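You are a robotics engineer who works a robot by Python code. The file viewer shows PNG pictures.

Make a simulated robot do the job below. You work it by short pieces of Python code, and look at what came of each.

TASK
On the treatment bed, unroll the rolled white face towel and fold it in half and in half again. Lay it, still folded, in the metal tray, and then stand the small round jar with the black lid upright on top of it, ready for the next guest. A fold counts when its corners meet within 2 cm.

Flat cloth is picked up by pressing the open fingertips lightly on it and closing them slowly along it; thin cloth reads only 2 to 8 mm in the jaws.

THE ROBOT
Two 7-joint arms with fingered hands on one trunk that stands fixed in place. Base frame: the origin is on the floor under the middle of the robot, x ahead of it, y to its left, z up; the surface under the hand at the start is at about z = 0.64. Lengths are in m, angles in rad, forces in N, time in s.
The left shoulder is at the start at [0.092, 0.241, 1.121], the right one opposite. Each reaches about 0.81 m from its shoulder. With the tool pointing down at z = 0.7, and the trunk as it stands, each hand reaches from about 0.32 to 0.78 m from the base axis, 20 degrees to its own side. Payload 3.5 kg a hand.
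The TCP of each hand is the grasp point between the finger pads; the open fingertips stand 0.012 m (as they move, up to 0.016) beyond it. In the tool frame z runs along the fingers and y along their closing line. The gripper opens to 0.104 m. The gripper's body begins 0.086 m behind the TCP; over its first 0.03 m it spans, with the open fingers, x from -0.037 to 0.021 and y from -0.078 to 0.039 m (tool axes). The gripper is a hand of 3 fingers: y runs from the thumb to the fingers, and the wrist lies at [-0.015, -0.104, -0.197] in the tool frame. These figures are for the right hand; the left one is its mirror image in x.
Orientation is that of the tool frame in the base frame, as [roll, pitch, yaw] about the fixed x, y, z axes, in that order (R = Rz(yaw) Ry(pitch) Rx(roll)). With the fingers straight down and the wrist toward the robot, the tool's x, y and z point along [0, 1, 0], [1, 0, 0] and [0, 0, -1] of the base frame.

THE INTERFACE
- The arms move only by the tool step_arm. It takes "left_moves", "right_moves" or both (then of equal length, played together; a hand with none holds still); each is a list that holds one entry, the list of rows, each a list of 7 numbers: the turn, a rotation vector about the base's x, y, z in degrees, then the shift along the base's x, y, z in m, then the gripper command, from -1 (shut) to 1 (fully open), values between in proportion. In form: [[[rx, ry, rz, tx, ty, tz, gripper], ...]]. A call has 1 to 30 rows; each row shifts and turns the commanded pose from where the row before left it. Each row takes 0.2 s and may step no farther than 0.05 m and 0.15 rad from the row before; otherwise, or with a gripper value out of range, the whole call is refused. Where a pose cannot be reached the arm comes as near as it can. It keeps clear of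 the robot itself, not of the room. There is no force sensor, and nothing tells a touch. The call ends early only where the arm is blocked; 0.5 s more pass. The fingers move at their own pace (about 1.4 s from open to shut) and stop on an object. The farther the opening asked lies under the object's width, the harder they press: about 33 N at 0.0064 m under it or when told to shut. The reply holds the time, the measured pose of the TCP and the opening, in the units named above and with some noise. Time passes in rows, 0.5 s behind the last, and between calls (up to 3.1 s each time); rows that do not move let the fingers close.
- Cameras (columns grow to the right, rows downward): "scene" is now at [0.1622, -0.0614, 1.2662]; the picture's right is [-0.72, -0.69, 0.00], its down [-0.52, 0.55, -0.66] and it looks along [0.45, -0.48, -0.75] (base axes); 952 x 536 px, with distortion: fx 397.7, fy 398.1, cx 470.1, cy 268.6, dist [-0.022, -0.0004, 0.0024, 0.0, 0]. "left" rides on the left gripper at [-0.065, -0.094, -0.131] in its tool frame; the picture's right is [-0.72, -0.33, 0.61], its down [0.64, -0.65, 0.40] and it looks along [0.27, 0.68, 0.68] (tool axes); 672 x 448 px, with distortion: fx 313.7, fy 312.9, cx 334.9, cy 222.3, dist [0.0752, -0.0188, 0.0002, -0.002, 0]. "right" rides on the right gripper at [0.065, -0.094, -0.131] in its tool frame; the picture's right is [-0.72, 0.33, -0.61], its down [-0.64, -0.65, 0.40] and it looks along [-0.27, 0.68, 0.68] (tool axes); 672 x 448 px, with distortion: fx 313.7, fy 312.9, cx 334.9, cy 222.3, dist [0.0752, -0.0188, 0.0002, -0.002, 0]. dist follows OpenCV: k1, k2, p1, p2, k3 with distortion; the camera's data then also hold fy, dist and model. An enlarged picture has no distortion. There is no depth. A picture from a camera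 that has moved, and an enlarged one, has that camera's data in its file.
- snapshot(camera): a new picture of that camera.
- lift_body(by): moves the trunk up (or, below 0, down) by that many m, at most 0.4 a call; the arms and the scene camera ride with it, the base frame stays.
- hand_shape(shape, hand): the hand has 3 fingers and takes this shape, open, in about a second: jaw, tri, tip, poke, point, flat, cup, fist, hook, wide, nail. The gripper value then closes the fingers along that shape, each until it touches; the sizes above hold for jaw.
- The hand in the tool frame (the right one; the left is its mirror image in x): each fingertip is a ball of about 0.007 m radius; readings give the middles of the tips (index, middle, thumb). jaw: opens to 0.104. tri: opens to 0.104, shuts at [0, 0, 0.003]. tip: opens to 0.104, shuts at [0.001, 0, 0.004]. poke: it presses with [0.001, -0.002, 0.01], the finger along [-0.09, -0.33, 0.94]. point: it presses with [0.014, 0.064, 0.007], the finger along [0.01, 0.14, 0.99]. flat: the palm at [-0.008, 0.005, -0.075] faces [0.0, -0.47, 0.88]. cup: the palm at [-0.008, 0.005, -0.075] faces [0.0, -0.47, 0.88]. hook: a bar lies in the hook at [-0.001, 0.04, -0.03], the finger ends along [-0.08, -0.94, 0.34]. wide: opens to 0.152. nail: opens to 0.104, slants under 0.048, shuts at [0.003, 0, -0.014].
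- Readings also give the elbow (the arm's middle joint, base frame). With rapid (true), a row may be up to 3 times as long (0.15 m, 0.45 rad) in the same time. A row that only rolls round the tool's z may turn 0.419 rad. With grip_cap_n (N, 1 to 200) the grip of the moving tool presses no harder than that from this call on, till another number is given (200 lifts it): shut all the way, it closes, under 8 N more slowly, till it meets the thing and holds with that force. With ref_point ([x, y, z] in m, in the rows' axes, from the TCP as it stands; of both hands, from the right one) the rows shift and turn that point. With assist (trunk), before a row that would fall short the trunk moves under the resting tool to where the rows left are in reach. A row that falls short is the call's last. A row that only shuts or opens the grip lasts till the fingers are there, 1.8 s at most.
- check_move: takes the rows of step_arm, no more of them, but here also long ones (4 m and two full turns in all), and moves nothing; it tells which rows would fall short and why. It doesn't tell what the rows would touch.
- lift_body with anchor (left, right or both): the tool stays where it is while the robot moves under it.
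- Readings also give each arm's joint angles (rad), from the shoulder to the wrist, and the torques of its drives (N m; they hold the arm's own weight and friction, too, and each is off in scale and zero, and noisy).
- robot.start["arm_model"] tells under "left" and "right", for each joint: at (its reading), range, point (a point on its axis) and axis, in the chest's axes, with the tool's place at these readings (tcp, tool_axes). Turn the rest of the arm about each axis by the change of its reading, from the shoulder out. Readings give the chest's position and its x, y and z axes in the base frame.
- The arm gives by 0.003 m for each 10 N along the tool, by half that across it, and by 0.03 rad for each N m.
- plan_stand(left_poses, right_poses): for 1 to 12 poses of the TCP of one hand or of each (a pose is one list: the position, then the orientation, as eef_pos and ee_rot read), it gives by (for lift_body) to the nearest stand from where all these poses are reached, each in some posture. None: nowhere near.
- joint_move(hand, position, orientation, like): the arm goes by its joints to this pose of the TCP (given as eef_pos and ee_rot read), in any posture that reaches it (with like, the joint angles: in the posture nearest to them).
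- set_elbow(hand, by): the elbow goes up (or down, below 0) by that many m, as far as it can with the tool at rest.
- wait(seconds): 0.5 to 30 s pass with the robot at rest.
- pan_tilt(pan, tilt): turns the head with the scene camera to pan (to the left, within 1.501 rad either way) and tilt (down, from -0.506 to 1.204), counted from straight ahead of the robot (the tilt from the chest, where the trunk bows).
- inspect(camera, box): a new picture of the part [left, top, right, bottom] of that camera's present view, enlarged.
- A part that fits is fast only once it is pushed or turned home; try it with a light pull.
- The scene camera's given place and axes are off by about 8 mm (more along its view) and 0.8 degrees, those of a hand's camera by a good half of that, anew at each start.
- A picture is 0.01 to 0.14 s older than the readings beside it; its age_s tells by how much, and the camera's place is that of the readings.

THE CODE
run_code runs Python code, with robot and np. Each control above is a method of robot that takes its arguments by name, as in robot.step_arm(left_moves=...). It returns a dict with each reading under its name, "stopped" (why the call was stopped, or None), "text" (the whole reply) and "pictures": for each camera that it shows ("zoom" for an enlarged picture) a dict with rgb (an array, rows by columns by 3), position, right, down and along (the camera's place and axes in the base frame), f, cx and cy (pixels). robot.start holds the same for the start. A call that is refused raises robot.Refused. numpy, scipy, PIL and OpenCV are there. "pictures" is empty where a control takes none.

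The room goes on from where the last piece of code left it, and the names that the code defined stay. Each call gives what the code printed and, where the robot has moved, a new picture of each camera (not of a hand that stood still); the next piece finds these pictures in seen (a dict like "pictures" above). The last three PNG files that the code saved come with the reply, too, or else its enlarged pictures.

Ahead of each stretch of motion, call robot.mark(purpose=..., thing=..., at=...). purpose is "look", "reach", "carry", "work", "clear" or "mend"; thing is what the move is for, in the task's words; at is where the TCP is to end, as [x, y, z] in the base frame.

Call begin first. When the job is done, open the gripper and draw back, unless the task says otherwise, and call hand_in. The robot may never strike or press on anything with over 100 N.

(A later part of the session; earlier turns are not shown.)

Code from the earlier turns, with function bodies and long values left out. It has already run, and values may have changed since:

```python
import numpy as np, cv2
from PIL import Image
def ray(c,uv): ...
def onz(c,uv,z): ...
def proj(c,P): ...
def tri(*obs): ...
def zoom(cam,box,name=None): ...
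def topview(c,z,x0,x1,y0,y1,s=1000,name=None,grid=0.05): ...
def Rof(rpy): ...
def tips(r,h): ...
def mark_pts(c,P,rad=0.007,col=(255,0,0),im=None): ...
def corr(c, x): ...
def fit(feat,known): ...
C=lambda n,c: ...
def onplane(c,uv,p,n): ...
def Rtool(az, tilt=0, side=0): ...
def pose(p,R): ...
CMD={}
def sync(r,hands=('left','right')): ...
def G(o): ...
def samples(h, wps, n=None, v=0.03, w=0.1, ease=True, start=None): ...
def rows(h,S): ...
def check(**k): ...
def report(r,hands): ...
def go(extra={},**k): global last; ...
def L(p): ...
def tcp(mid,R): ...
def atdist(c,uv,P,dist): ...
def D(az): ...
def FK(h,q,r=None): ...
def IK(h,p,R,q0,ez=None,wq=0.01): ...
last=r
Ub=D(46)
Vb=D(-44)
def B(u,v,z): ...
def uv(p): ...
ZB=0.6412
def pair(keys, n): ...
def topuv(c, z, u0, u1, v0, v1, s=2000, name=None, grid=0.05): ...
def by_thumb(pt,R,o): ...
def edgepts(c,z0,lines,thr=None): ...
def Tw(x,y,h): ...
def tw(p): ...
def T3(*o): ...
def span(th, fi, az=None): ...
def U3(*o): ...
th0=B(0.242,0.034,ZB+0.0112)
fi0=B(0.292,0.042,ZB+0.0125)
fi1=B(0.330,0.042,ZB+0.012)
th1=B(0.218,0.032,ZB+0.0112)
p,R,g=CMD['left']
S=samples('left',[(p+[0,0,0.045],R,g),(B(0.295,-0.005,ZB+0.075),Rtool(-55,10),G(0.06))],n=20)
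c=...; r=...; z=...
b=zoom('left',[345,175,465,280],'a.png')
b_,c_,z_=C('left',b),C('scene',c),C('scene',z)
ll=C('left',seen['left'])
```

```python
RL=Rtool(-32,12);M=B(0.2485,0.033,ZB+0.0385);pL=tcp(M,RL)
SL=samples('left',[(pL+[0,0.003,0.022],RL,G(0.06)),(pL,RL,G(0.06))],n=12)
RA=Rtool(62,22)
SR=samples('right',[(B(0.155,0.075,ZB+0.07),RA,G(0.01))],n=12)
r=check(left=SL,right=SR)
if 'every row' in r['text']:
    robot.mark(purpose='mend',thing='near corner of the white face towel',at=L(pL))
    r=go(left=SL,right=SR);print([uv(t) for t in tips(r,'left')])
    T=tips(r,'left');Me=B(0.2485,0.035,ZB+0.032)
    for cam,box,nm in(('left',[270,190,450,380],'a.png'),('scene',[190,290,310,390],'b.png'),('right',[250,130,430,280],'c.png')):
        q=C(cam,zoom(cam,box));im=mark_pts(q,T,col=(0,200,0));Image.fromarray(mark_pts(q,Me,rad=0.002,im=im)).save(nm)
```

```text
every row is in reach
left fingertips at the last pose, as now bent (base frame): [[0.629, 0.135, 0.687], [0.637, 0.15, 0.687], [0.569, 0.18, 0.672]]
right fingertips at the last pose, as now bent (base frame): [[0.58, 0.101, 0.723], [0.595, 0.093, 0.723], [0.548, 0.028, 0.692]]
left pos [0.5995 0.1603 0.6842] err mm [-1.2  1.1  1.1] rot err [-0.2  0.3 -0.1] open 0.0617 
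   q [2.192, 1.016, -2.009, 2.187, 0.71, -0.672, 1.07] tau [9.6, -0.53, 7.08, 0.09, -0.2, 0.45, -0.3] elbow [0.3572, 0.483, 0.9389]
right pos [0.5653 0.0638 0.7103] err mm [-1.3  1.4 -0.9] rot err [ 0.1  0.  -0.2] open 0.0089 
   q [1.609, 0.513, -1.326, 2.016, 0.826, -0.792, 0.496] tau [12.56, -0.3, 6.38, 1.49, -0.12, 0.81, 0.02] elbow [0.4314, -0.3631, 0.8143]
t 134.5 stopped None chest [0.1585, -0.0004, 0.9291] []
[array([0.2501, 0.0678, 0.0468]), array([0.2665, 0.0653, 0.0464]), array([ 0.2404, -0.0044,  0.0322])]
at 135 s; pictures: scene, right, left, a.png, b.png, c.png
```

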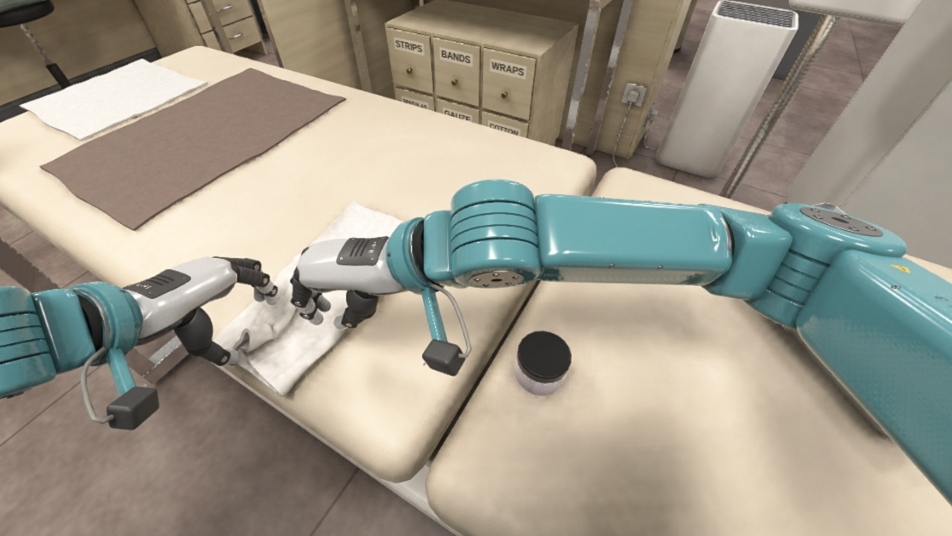

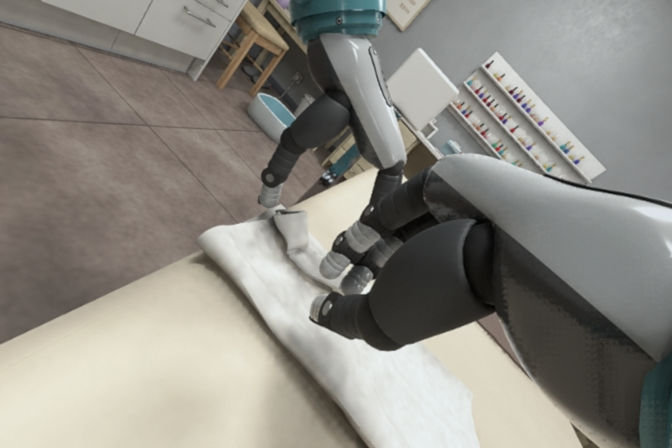

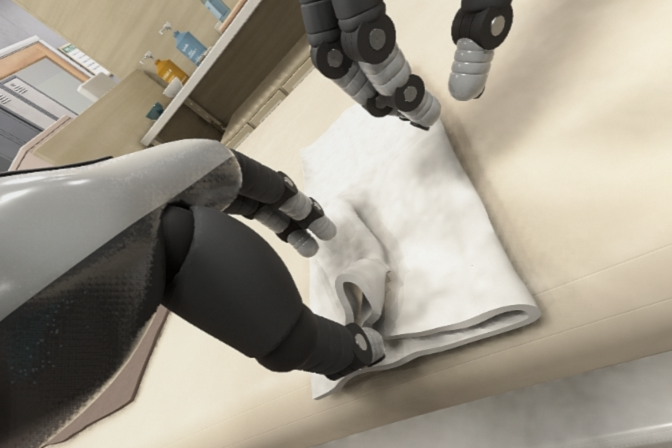

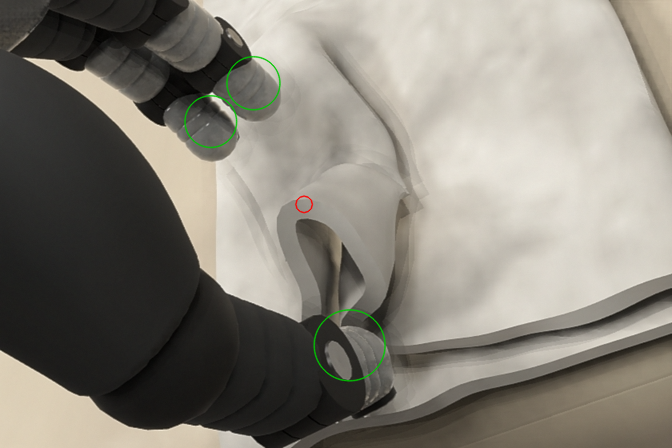

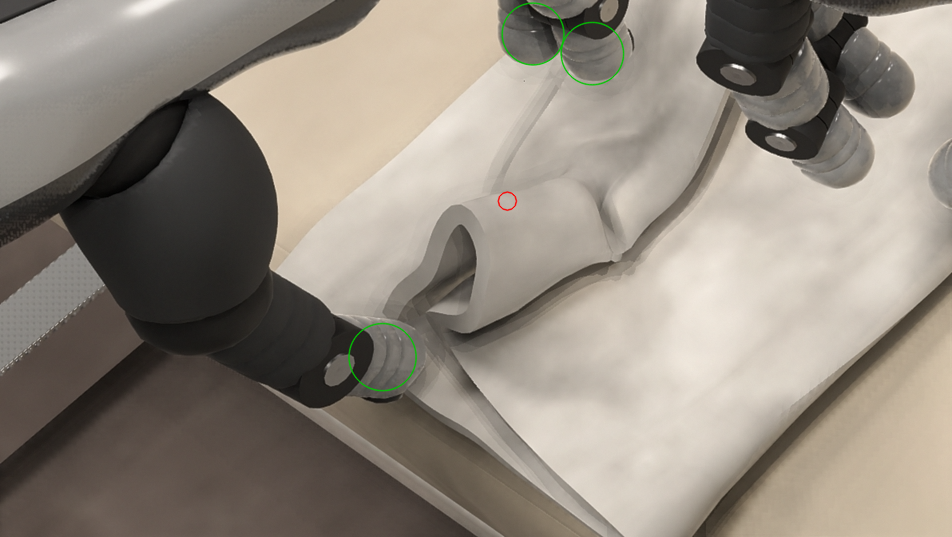

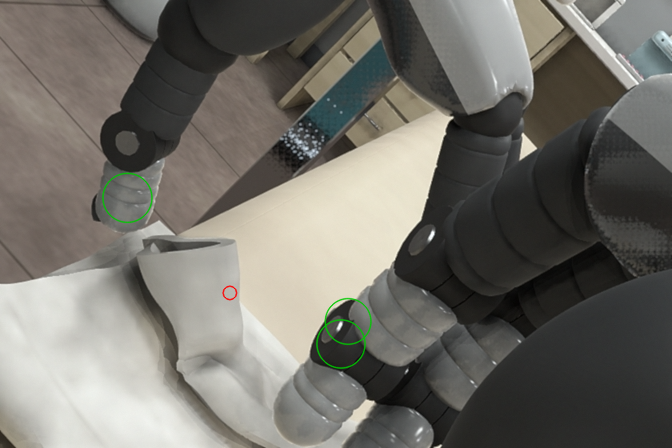

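```python
pe=tcp(B(0.2475,0.036,ZB+0.031),RL)
S=samples('left',[(pe,RL,-1.0)],n=10,ease=False);S+=[S[-1]]*2
robot.mark(purpose='mend',thing='near corner of the white face towel',at=L(pe))
r=go(left=S,extra=dict(grip_cap_n=12));print(r['left_fingertips'])
for cam,box,nm in(('left',[270,190,450,380],'a.png'),('scene',[190,290,310,390],'b.png'),('right',[230,150,380,280],'c.png')): zoom(cam,box,nm)
```

```text
left pos [0.6007 0.1573 0.6762] err mm [-1.5  0.9  0.6] rot err [-0.1  0.2 -0.1] open 0.0079 
   q [2.162, 1.004, -2.0, 2.18, 0.675, -0.674, 1.091] tau [9.83, 0.15, 7.07, 0.23, -0.21, 0.43, -0.26] elbow [0.3616, 0.4789, 0.9333]
t 139.5 stopped None chest [0.1584, -0.0005, 0.9291] []
[[-0.0056, 0.0088, 0.0026], [0.0106, 0.0086, 0.0018], [-0.0002, -0.0058, 0.0006]]
at 139 s; pictures: scene, left, a.png, b.png, c.png
```

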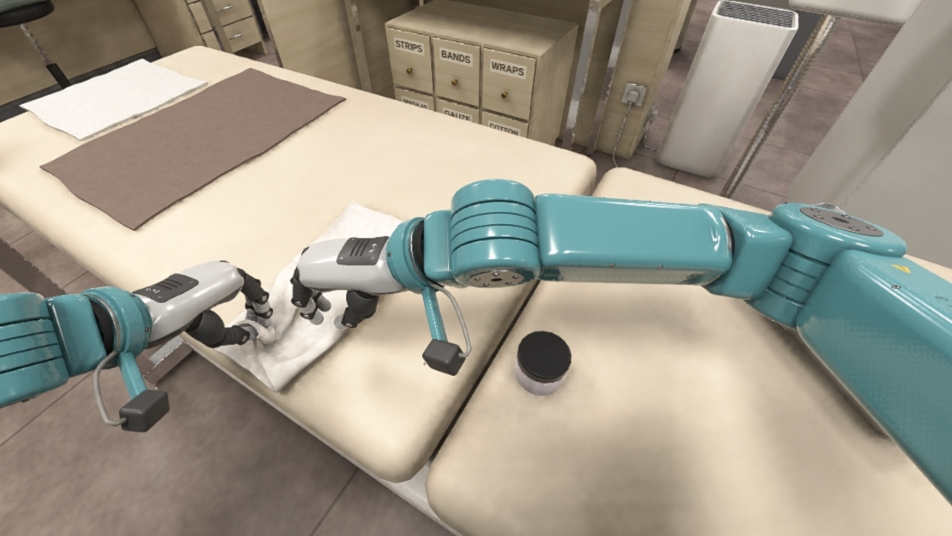

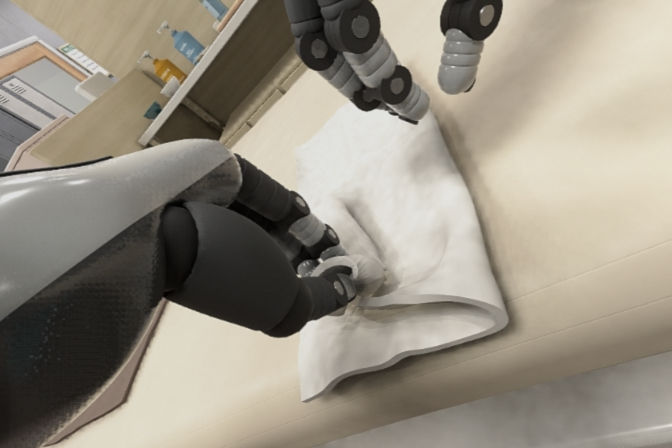

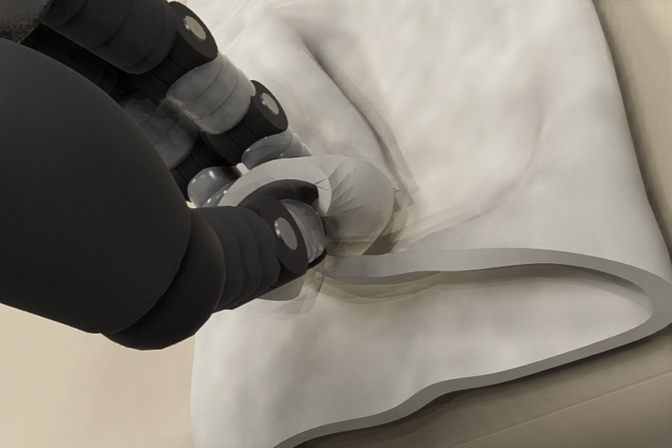

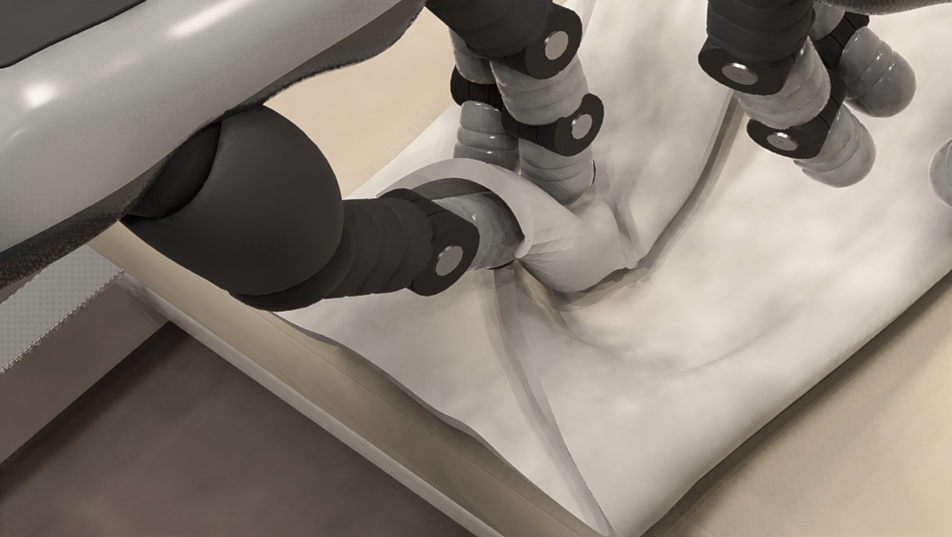

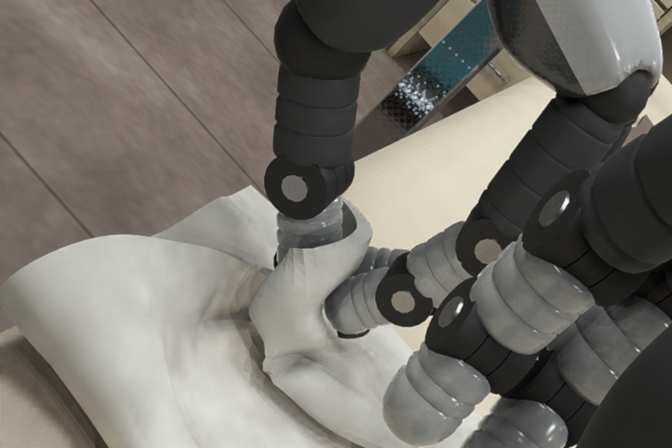

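```python
q=C('scene',zoom('scene',[190,290,310,390]))
print('pucker',uv(onz(q,(630,268),ZB+0.015)),'fold',uv(onz(q,(700,480),ZB+0.008)),uv(onz(q,(860,360),ZB+0.008)))
RL2=Rtool(-36,10,15);print(RL2[:,2]@Ub)
if RL2[:,2]@Ub>0: RL2=Rtool(-36,10,-15)
RA=Rtool(58,20)
pl2=tcp(B(0.266,0.030,ZB+0.030),RL2)
pa=by_thumb(B(0.201,0.047,ZB+0.0095),RA,0.003)
SL=samples('left',[(pl2,RL2,-1.0)],n=5);SL+=[SL[-1]]*5
SR=samples('right',[(pa+[-0.004,-0.004,0.03],RA,G(0.003)),(pa,RA,G(0.003))],n=10)
r=check(left=SL,right=SR)
if 'every row' in r['text']:
    robot.mark(purpose='mend',thing='near corner of the white face towel',at=L(pa))
    r=go(left=SL,right=SR);print([uv(t) for t in tips(r,'right')])
    for cam,box,nm in(('left',[290,170,520,380],'a.png'),('scene',[190,280,330,390],'b.png'),('right',[230,170,420,330],'c.png')): zoom(cam,box,nm)
```

```text
pucker [0.225  0.0403 0.015 ] fold [0.1779 0.0123 0.008 ] [0.1683 0.0501 0.008 ]
0.2796439154592788
every row is in reach
left fingertips at the last pose, as now bent (base frame): [[0.613, 0.165, 0.674], [0.624, 0.178, 0.671], [0.605, 0.179, 0.672]]
right fingertips at the last pose, as now bent (base frame): [[0.583, 0.135, 0.657], [0.598, 0.125, 0.657], [0.576, 0.111, 0.649]]
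left pos [0.6099 0.1766 0.6743] err mm [-1.5  2.  -0.2] rot err [0.  0.2 0. ] open 0.0066 
   q [2.314, 1.021, -2.199, 1.939, 1.66, -0.305, 0.241] tau [9.89, -1.38, 7.22, -0.46, 0.22, 0.73, -0.29] elbow [0.3519, 0.4839, 0.9531]
right pos [0.581  0.1221 0.6585] err mm [-1.1  1.3  2.1] rot err [ 0.2 -0.3  0.2] open 0.0034 
   q [1.539, 0.291, -1.382, 1.799, 0.623, -0.808, 0.586] tau [10.67, -2.1, 4.72, 1.47, -0.11, 0.28, 0.0] elbow [0.4421, -0.2976, 0.7834]
t 142.0 stopped None chest [0.16, -0.0, 0.9256] []
[array([0.2167, 0.0354, 0.0167]), array([0.2204, 0.0522, 0.0171]), array([0.2021, 0.0453, 0.0119])]
at 142 s; pictures: scene, right, left, a.png, b.png, c.png
```

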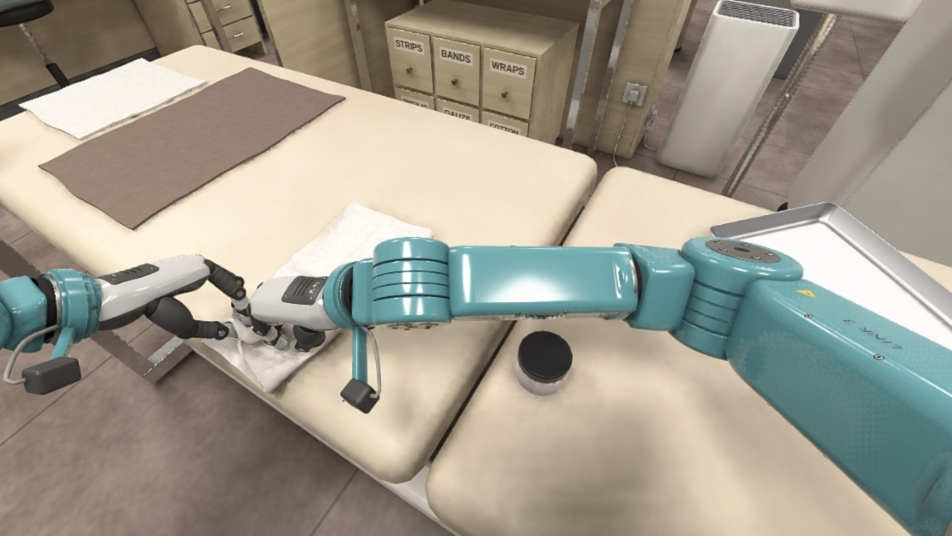

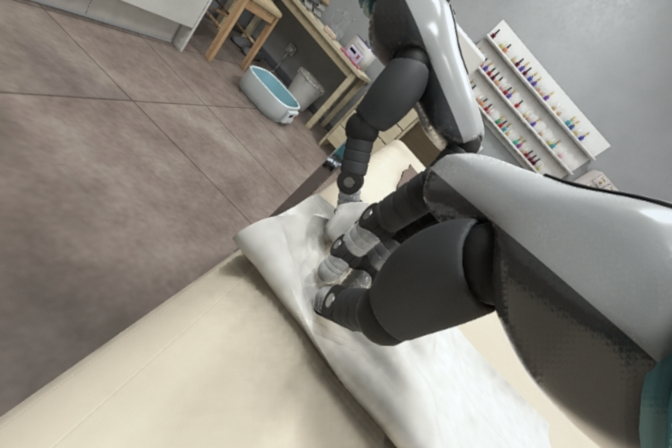

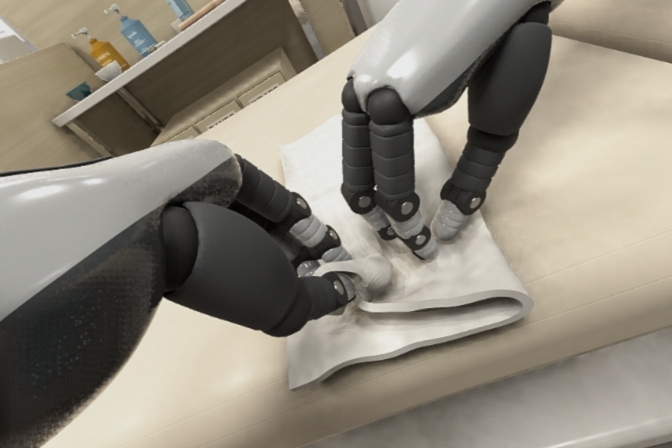

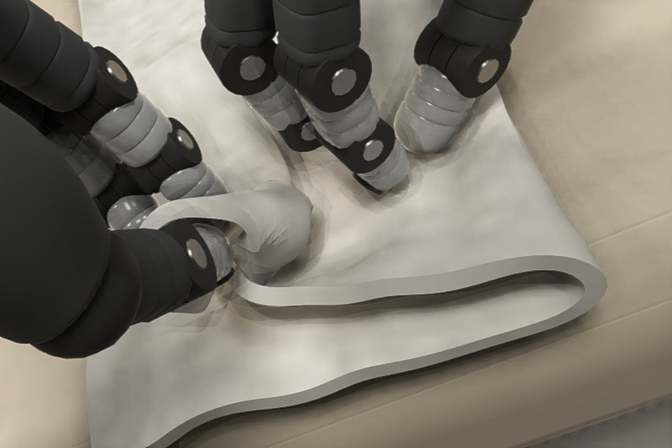

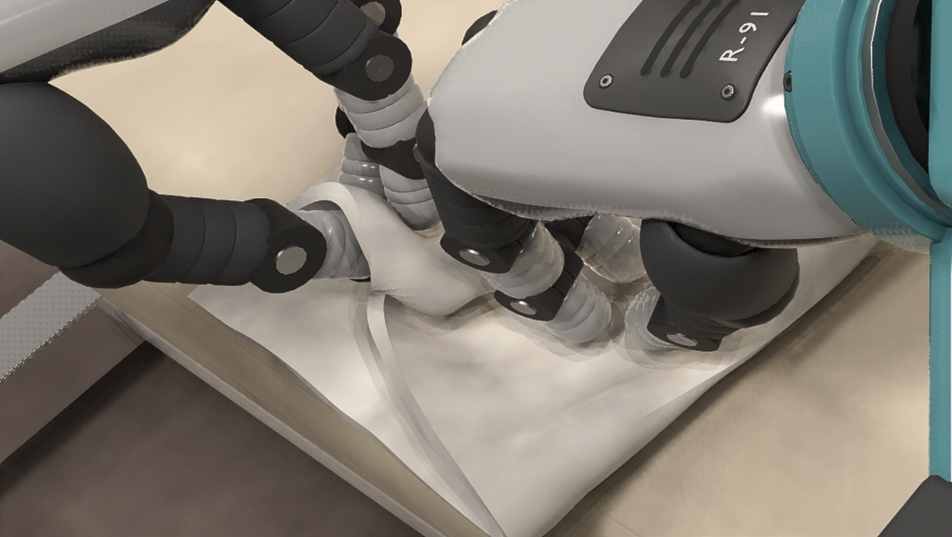

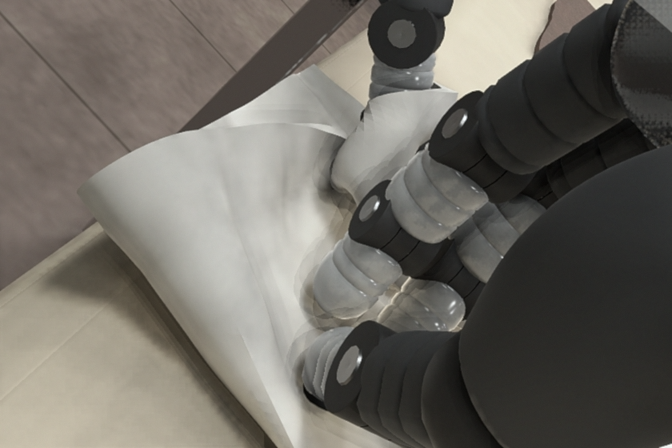

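```python
pa2=pa+[0,0,-0.003]
SR=samples('right',[(pa2,RA,G(0.003))],n=2);SR+=[SR[-1]]*8
pl3=tcp(B(0.297,0.028,ZB+0.030),RL2)
SL=[CMD['left']]+samples('left',[(pl3,RL2,-1.0)],n=9)
robot.mark(purpose='mend',thing='near corner of the white face towel',at=L(pl3))
r=go(left=SL,right=SR);print([uv(t) for t in tips(r,'right')],r['left_fingertips'])
for cam,box,nm in(('left',[290,170,560,400],'a.png'),('scene',[170,270,330,390],'b.png'),('right',[230,150,420,330],'c.png')): zoom(cam,box,nm)
```

```text
left pos [0.6295 0.1991 0.6731] err mm [-2.   0.8 -1.4] rot err [0.1 0.1 0. ] open 0.0066 
   q [2.218, 1.052, -2.077, 1.831, 1.885, -0.384, -0.045] tau [11.22, 0.44, 7.32, -0.93, 0.0, 0.79, -0.29] elbow [0.3495, 0.4906, 0.9356]
right pos [0.5818 0.1205 0.6575] err mm [-0.3 -0.3  4.1] rot err [ 0.3 -0.5  0.2] open 0.0033 
   q [1.536, 0.29, -1.381, 1.796, 0.62, -0.805, 0.586] tau [8.82, -0.69, 2.45, 0.72, 0.25, -0.54, -0.07] elbow [0.4403, -0.2996, 0.7797]
t 144.6 stopped None chest [0.1597, -0.0001, 0.9256] []
[array([0.2161, 0.0371, 0.0158]), array([0.2198, 0.0539, 0.0161]), array([0.2008, 0.0467, 0.0104])] [[-0.0073, 0.009, 0.004], [0.0107, 0.0082, 0.002], [-0.0002, -0.0058, 0.0006]]
at 145 s; pictures: scene, left, a.png, b.png, c.png
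```

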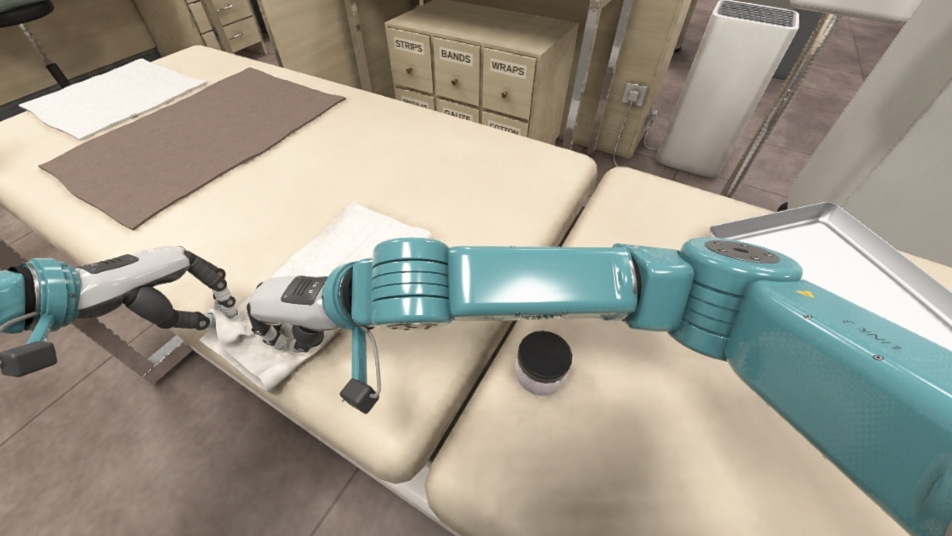

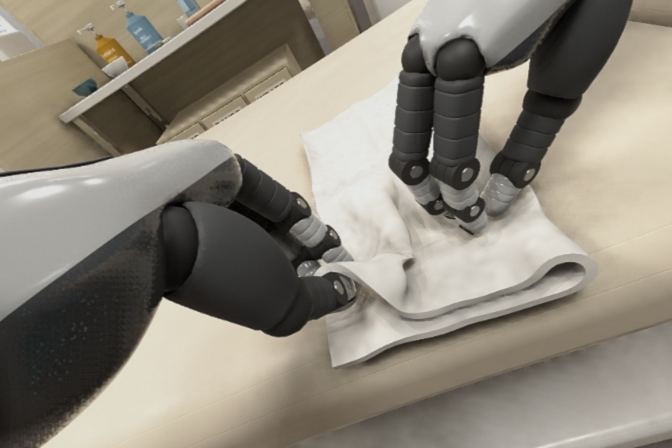

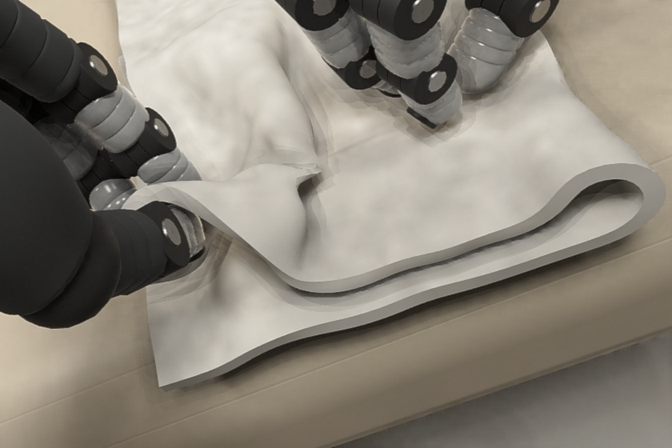

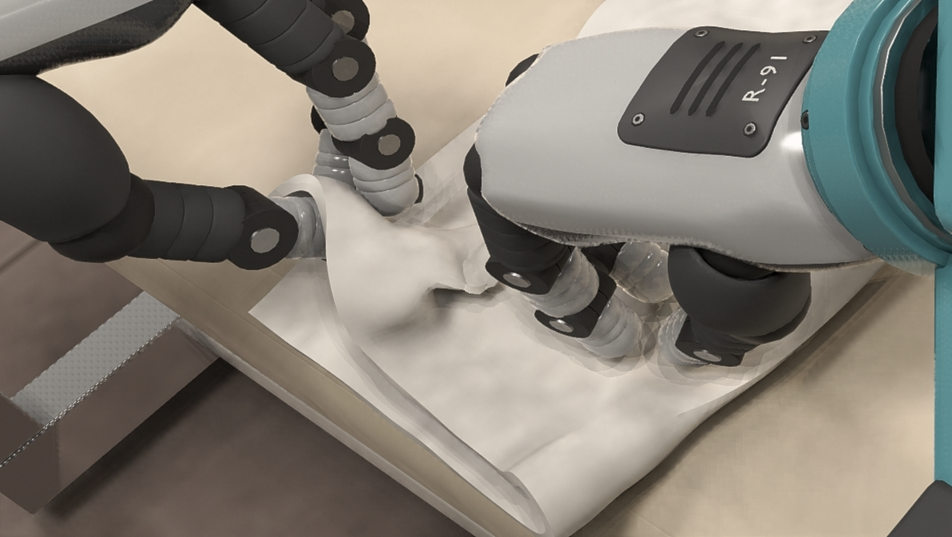

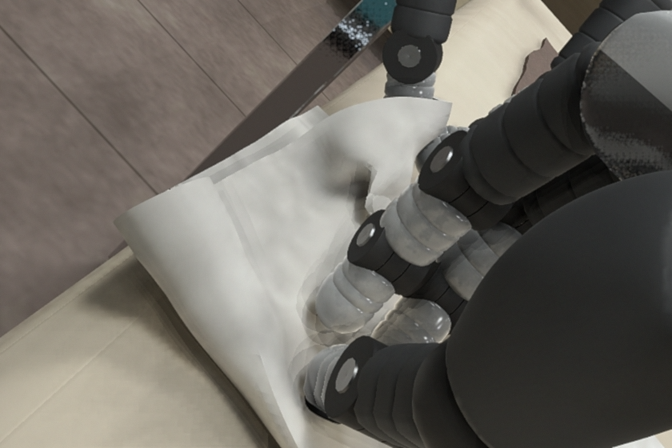

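```python
pl4=tcp(B(0.319,0.030,ZB+0.026),RL2)
SL=samples('left',[(pl4,RL2,-1.0)],n=7)
robot.mark(purpose='mend',thing='near corner of the white face towel',at=L(pl4))
r=go(left=SL);print([uv(t) for t in tips(r,'right')],r['left_fingertips'])
for cam,box,nm in(('left',[290,170,600,400],'a.png'),('scene',[170,270,330,390],'b.png'),('right',[230,150,420,330],'c.png')): zoom(cam,box,nm)
```

```text
left pos [0.6448 0.2122 0.6694] err mm [-3.4 -0.5 -1.1] rot err [ 0.2  0.2 -0. ] open 0.0066 
   q [2.142, 1.045, -1.991, 1.735, 2.0, -0.435, -0.197] tau [11.44, 1.89, 8.19, -2.73, -0.13, 1.0, -0.46] elbow [0.3531, 0.4864, 0.9269]
t 146.6 stopped None chest [0.1598, -0.0001, 0.9256] []
[array([0.2172, 0.0367, 0.0167]), array([0.221 , 0.0535, 0.017 ]), array([0.201 , 0.0473, 0.0116])] [[-0.0073, 0.009, 0.004], [0.0107, 0.0082, 0.002], [-0.0002, -0.0058, 0.0006]]
at 147 s; pictures: scene, left, a.png, b.png, c.png
```

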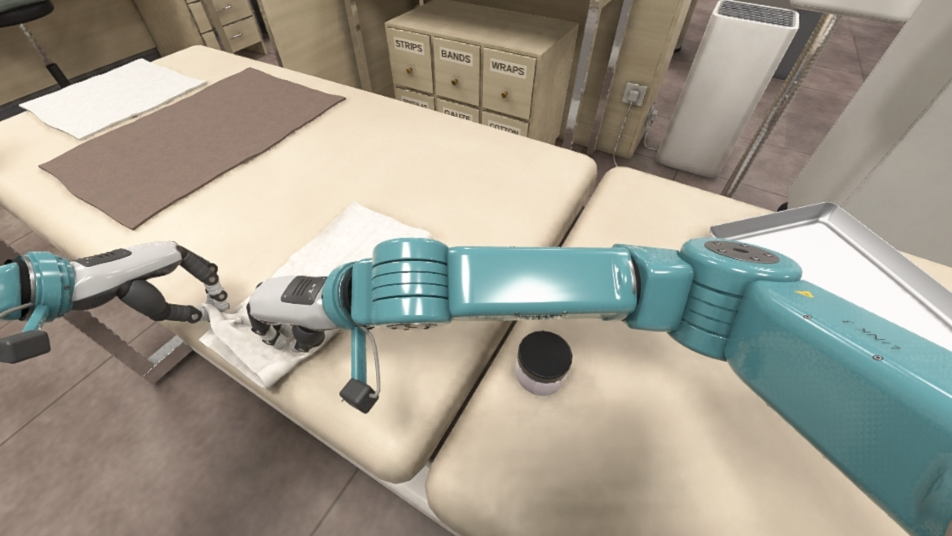

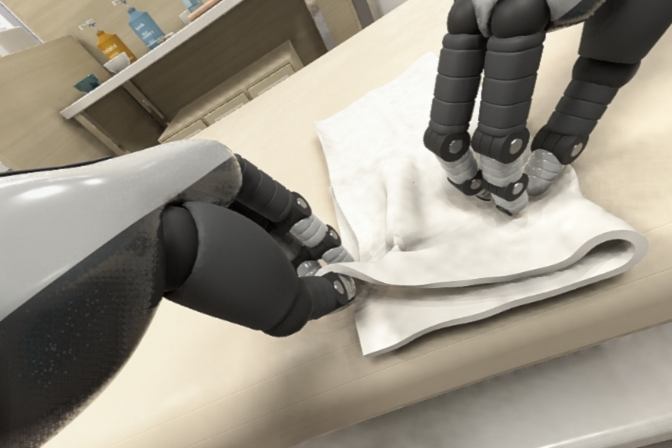

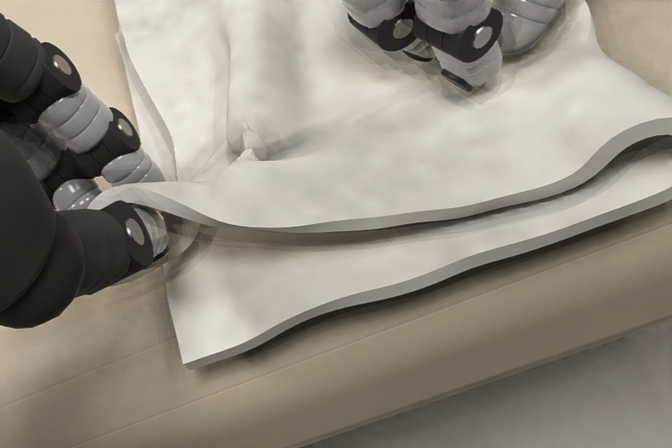

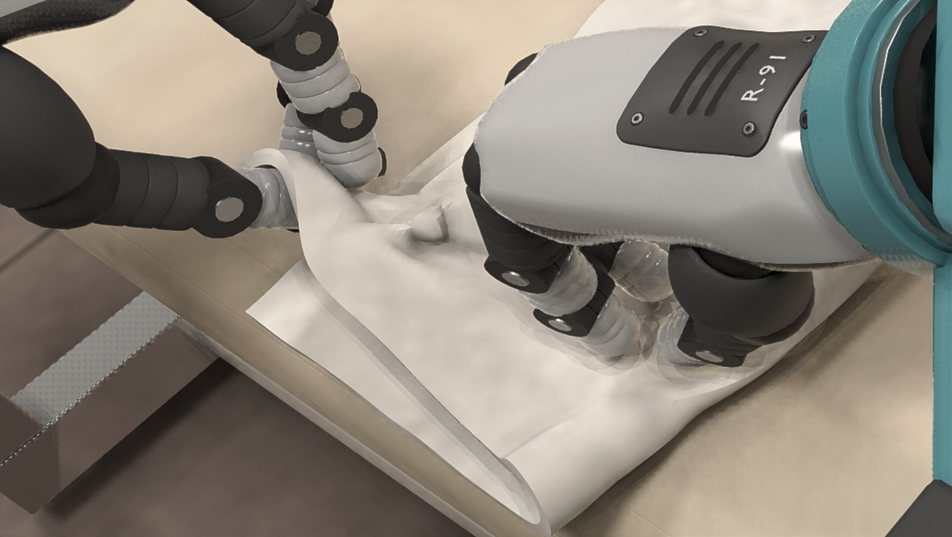

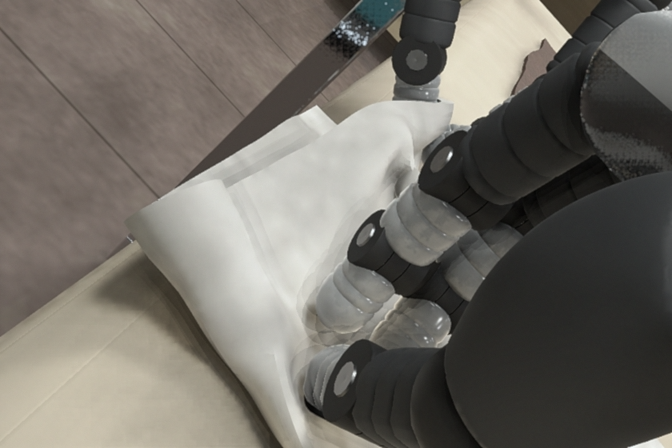

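```python
pl5=tcp(B(0.334,0.034,ZB+0.030),RL2)
SL=samples('left',[(pl5,RL2,-1.0)],n=5);SR=samples('right',[(pa2+[0,0,-0.0015],RA,G(0.003))],n=1)*5
robot.mark(purpose='mend',thing='near corner of the white face towel',at=L(pl5))
r=go(left=SL,right=SR);print([uv(t) for t in tips(r,'right')],r['left_fingertips'])
for cam,box,nm in(('left',[290,170,640,400],'a.png'),('scene',[160,260,330,390],'b.png'),('left',[360,190,470,270],'c.png')): zoom(cam,box,nm)
```

```text
left pos [0.6576 0.2186 0.673 ] err mm [-3.9 -2.1 -1.5] rot err [-0.1  0.4 -0.3] open 0.0067 
   q [2.112, 1.031, -1.939, 1.669, 2.059, -0.483, -0.269] tau [13.19, 3.06, 8.57, -3.96, -0.48, 1.48, -0.5] elbow [0.3557, 0.4842, 0.9209]
right pos [0.5834 0.1226 0.6577] err mm [1.3 1.8 5.8] rot err [ 0.7 -0.7  0.2] open 0.004 
   q [1.532, 0.286, -1.381, 1.791, 0.614, -0.796, 0.585] tau [7.9, 1.34, 1.61, 1.39, 0.79, -1.26, -0.07] elbow [0.4425, -0.2961, 0.7786]
t 148.1 stopped None chest [0.1598, -0.0, 0.9256] []
[array([0.2187, 0.0368, 0.016 ]), array([0.2225, 0.0536, 0.0164]), array([0.2039, 0.0462, 0.0123])] [[-0.0067, 0.0078, 0.0038], [0.0107, 0.0082, 0.002], [-0.0007, -0.0047, 0.0008]]
at 148 s; pictures: scene, left, a.png, b.png, c.png
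```

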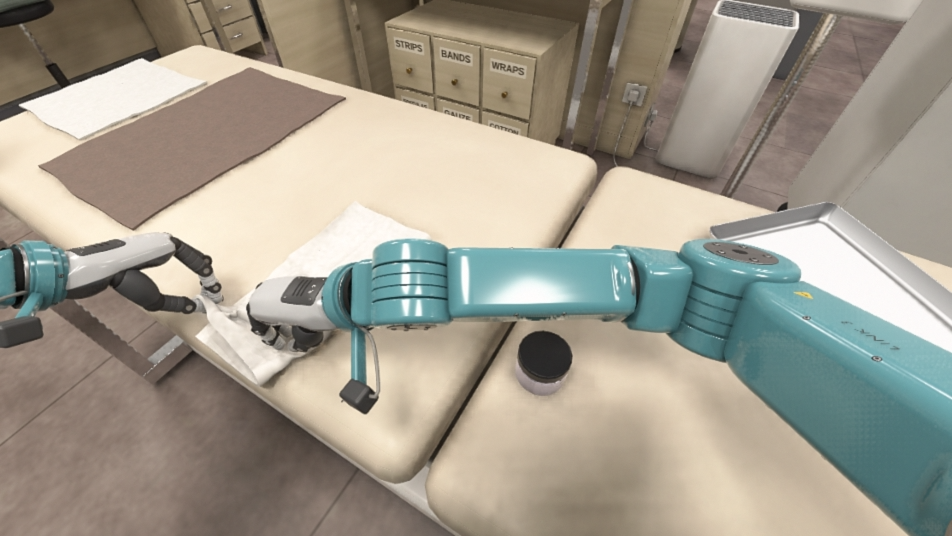

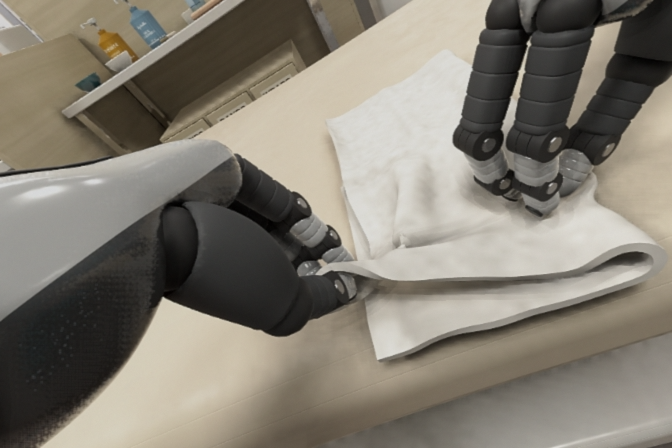

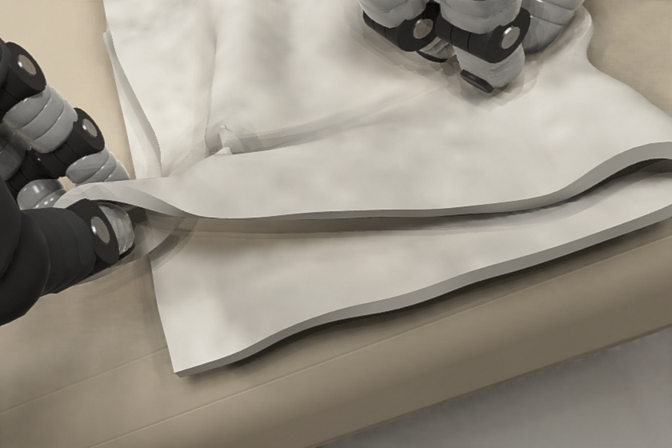

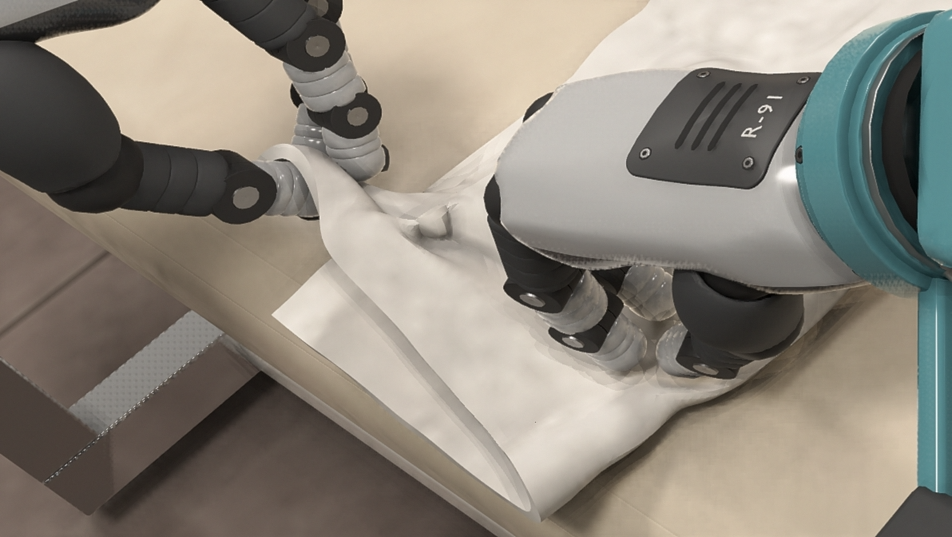

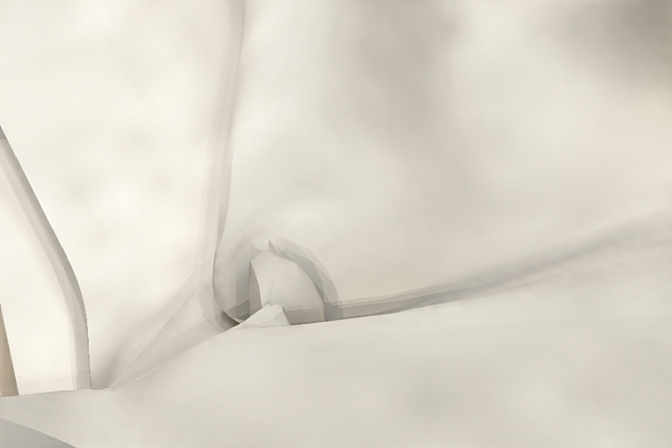

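```python
RL3=Rtool(-42,12,10)
SL=samples('left',[(tcp(B(0.305,0.028,ZB+0.028),RL2),RL2,-1.0),(tcp(B(0.292,0.024,ZB+0.027),RL3),RL3,-1.0)],n=12)
SR=[CMD['right']]*2+samples('right',[(pa+[-0.008,-0.012,0.03],RA,G(0.003)),(B(0.10,0.11,ZB+0.085),Rtool(55,15),G(0.03))],n=10)
r=check(left=SL,right=SR)
if 'every row' in r['text']:
    robot.mark(purpose='mend',thing='near corner of the white face towel',at=L(SL[-1][0]))
    r=go(left=SL,right=SR)
    a=zoom('left',[280,160,600,410],'a.png');b=zoom('scene',[160,270,330,400],'b.png');c=zoom('right',[180,90,440,300],'c.png')
```

```text
every row is in reach
left fingertips at the last pose, as now bent (base frame): [[0.625, 0.187, 0.668], [0.636, 0.201, 0.673], [0.618, 0.2, 0.669]]
right fingertips at the last pose, as now bent (base frame): [[0.554, 0.01, 0.725], [0.568, 0.0, 0.725], [0.55, -0.007, 0.722]]
left pos [0.6231 0.1982 0.6711] err mm [-1.1  1.8 -0.5] rot err [-0.2 -0.  -0.3] open 0.0066 
   q [2.197, 1.068, -2.042, 2.107, 0.749, -0.557, 0.744] tau [10.03, -0.16, 7.06, -0.03, -0.07, 0.54, -0.29] elbow [0.3437, 0.4958, 0.9342]
right pos [ 0.5527 -0.0007  0.7263] err mm [-0.9  0.8  0.1] rot err [ 0.2 -0.3 -0.2] open 0.0292 
   q [1.653, 0.654, -1.258, 2.185, 0.894, -1.005, 0.588] tau [11.01, 0.61, 6.05, 1.24, -0.36, 0.74, 0.03] elbow [0.4198, -0.4032, 0.8314]
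t 151.2 stopped None chest [0.1601, 0.0001, 0.9259] []
at 151 s; pictures: scene, right, left, a.png, b.png, c.png
```

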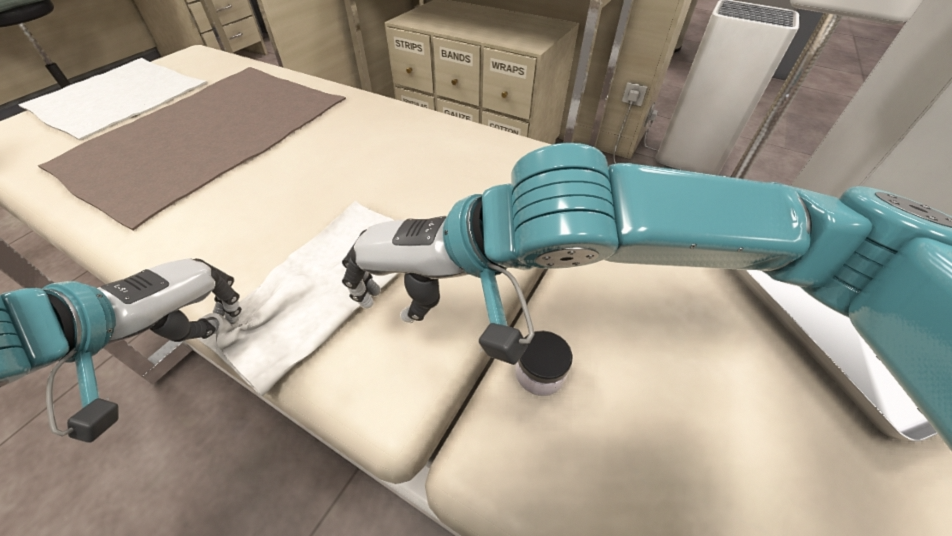

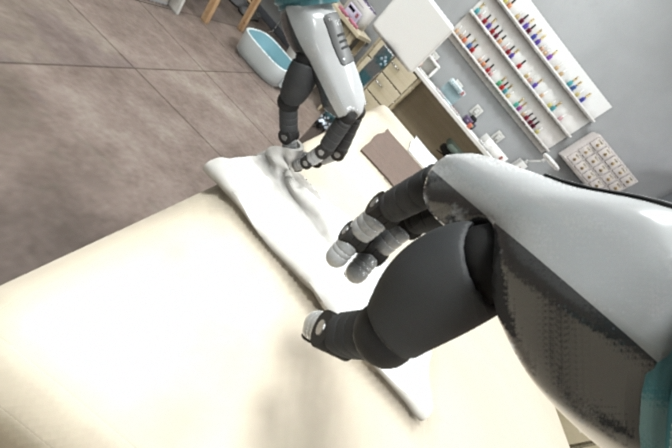

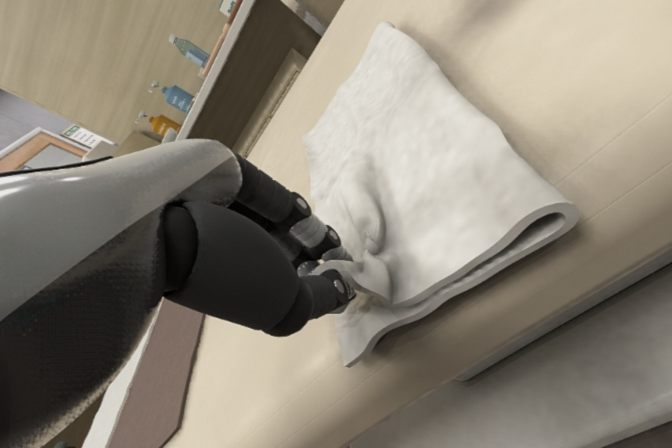

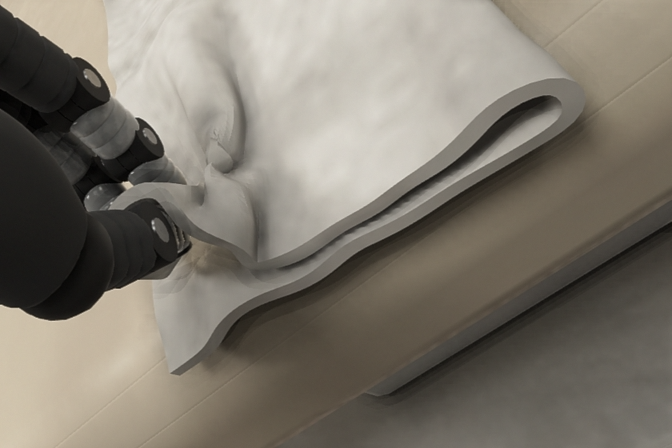

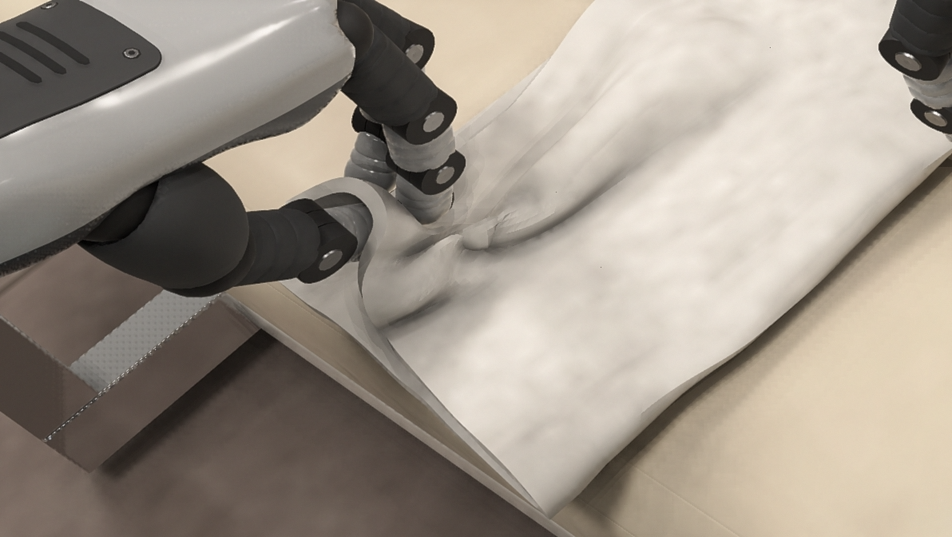

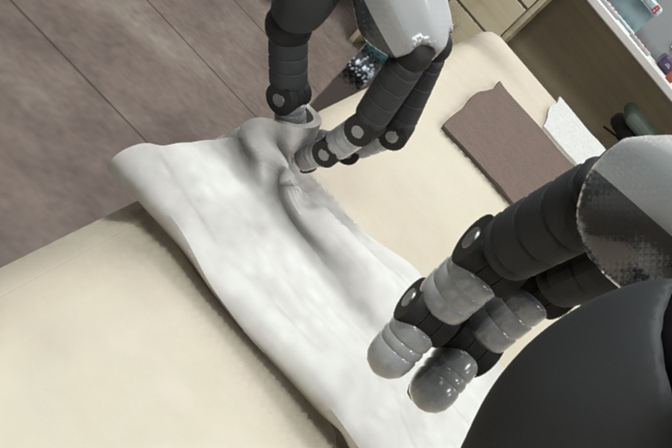

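```python
a_,b_,c_=C('left',a),C('scene',b),C('right',c)
print('K2',uv(onz(a_,(176,372),ZB+0.0)),uv(onz(a_,(176,372),ZB-0.005)))
print('fold',U3((a_,(584,103)),(b_,(545,513)),(c_,(111,162))))
print('valley',U3((a_,(255,265)),(b_,(378,335))))
print('knot',U3((a_,(218,152)),(b_,(478,235)),(c_,(288,180))))
print('crest',U3((a_,(135,187)),(b_,(350,180)),(c_,(318,112))))
for q in[(153,290),(160,330)]: print('bottom side edge',uv(onz(a_,q,ZB+0.005)))
print([uv(t) for t in tips(last,'left')])
```

```text
K2 [ 0.3275 -0.0053  0.    ] [ 0.3325 -0.0015 -0.005 ]
fold (array([ 0.1967, -0.0177,  0.0037]), [0.0018, 0.0019, 0.0013])
valley (array([ 0.2786, -0.002 ,  0.0087]), [0.0011, 0.0011])
knot (array([0.2712, 0.0328, 0.019 ]), [0.0002, 0.0005, 0.0005])
crest (array([0.2877, 0.0188, 0.0476]), [0.005, 0.0029, 0.0026])
bottom side edge [0.3257 0.0226 0.005 ]
bottom side edge [0.3259 0.0072 0.005 ]
[array([0.2864, 0.0297, 0.0285]), array([0.303 , 0.029 , 0.0315]), array([0.2912, 0.0169, 0.028 ])]
at 151 s; pictures: none, as the robot has not moved
```

```python
RL4=Rtool(-42,22,18);m=B(0.302,0.013,ZB+0.020)
S=samples('left',[(tcp(m,RL4),RL4,-1.0)],n=5)
S+=samples('left',[(tcp(m-0.014*Vb+[0,0,0.004],RL4),RL4,G(0.06))],n=6,ease=False,start=S[-1])
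RL5=Rtool(-42,18,0)
S+=samples('left',[(B(0.285,-0.045,ZB+0.06),RL5,G(0.07))],n=6,start=S[-1])
r=check(left=S)
if 'every row' in r['text']:
    robot.mark(purpose='mend',thing='near corner of the white face towel',at=L(S[4][0]))
    r=go(left=S)
    a=zoom('left',[300,130,600,370],'a.png');b=zoom('scene',[160,270,330,400],'b.png');c=zoom('right',[180,90,440,300],'c.png')
```

```text
every row is in reach
left fingertips at the last pose, as now bent (base frame): [[0.571, 0.23, 0.7], [0.582, 0.243, 0.701], [0.565, 0.242, 0.698]]
left pos [0.5694 0.2397 0.7008] err mm [-1.2  0.4 -0.4] rot err [-0.  -0.1 -0.4] open 0.0713 
   q [2.334, 1.403, -2.129, 2.208, 1.309, -0.377, 0.173] tau [6.98, -1.33, 7.32, 0.62, 0.14, 0.72, -0.26] elbow [0.255, 0.5325, 0.9254]
t 155.1 stopped None chest [0.1601, 0.0001, 0.9259] []
at 155 s; pictures: scene, left, a.png, b.png, c.png
```

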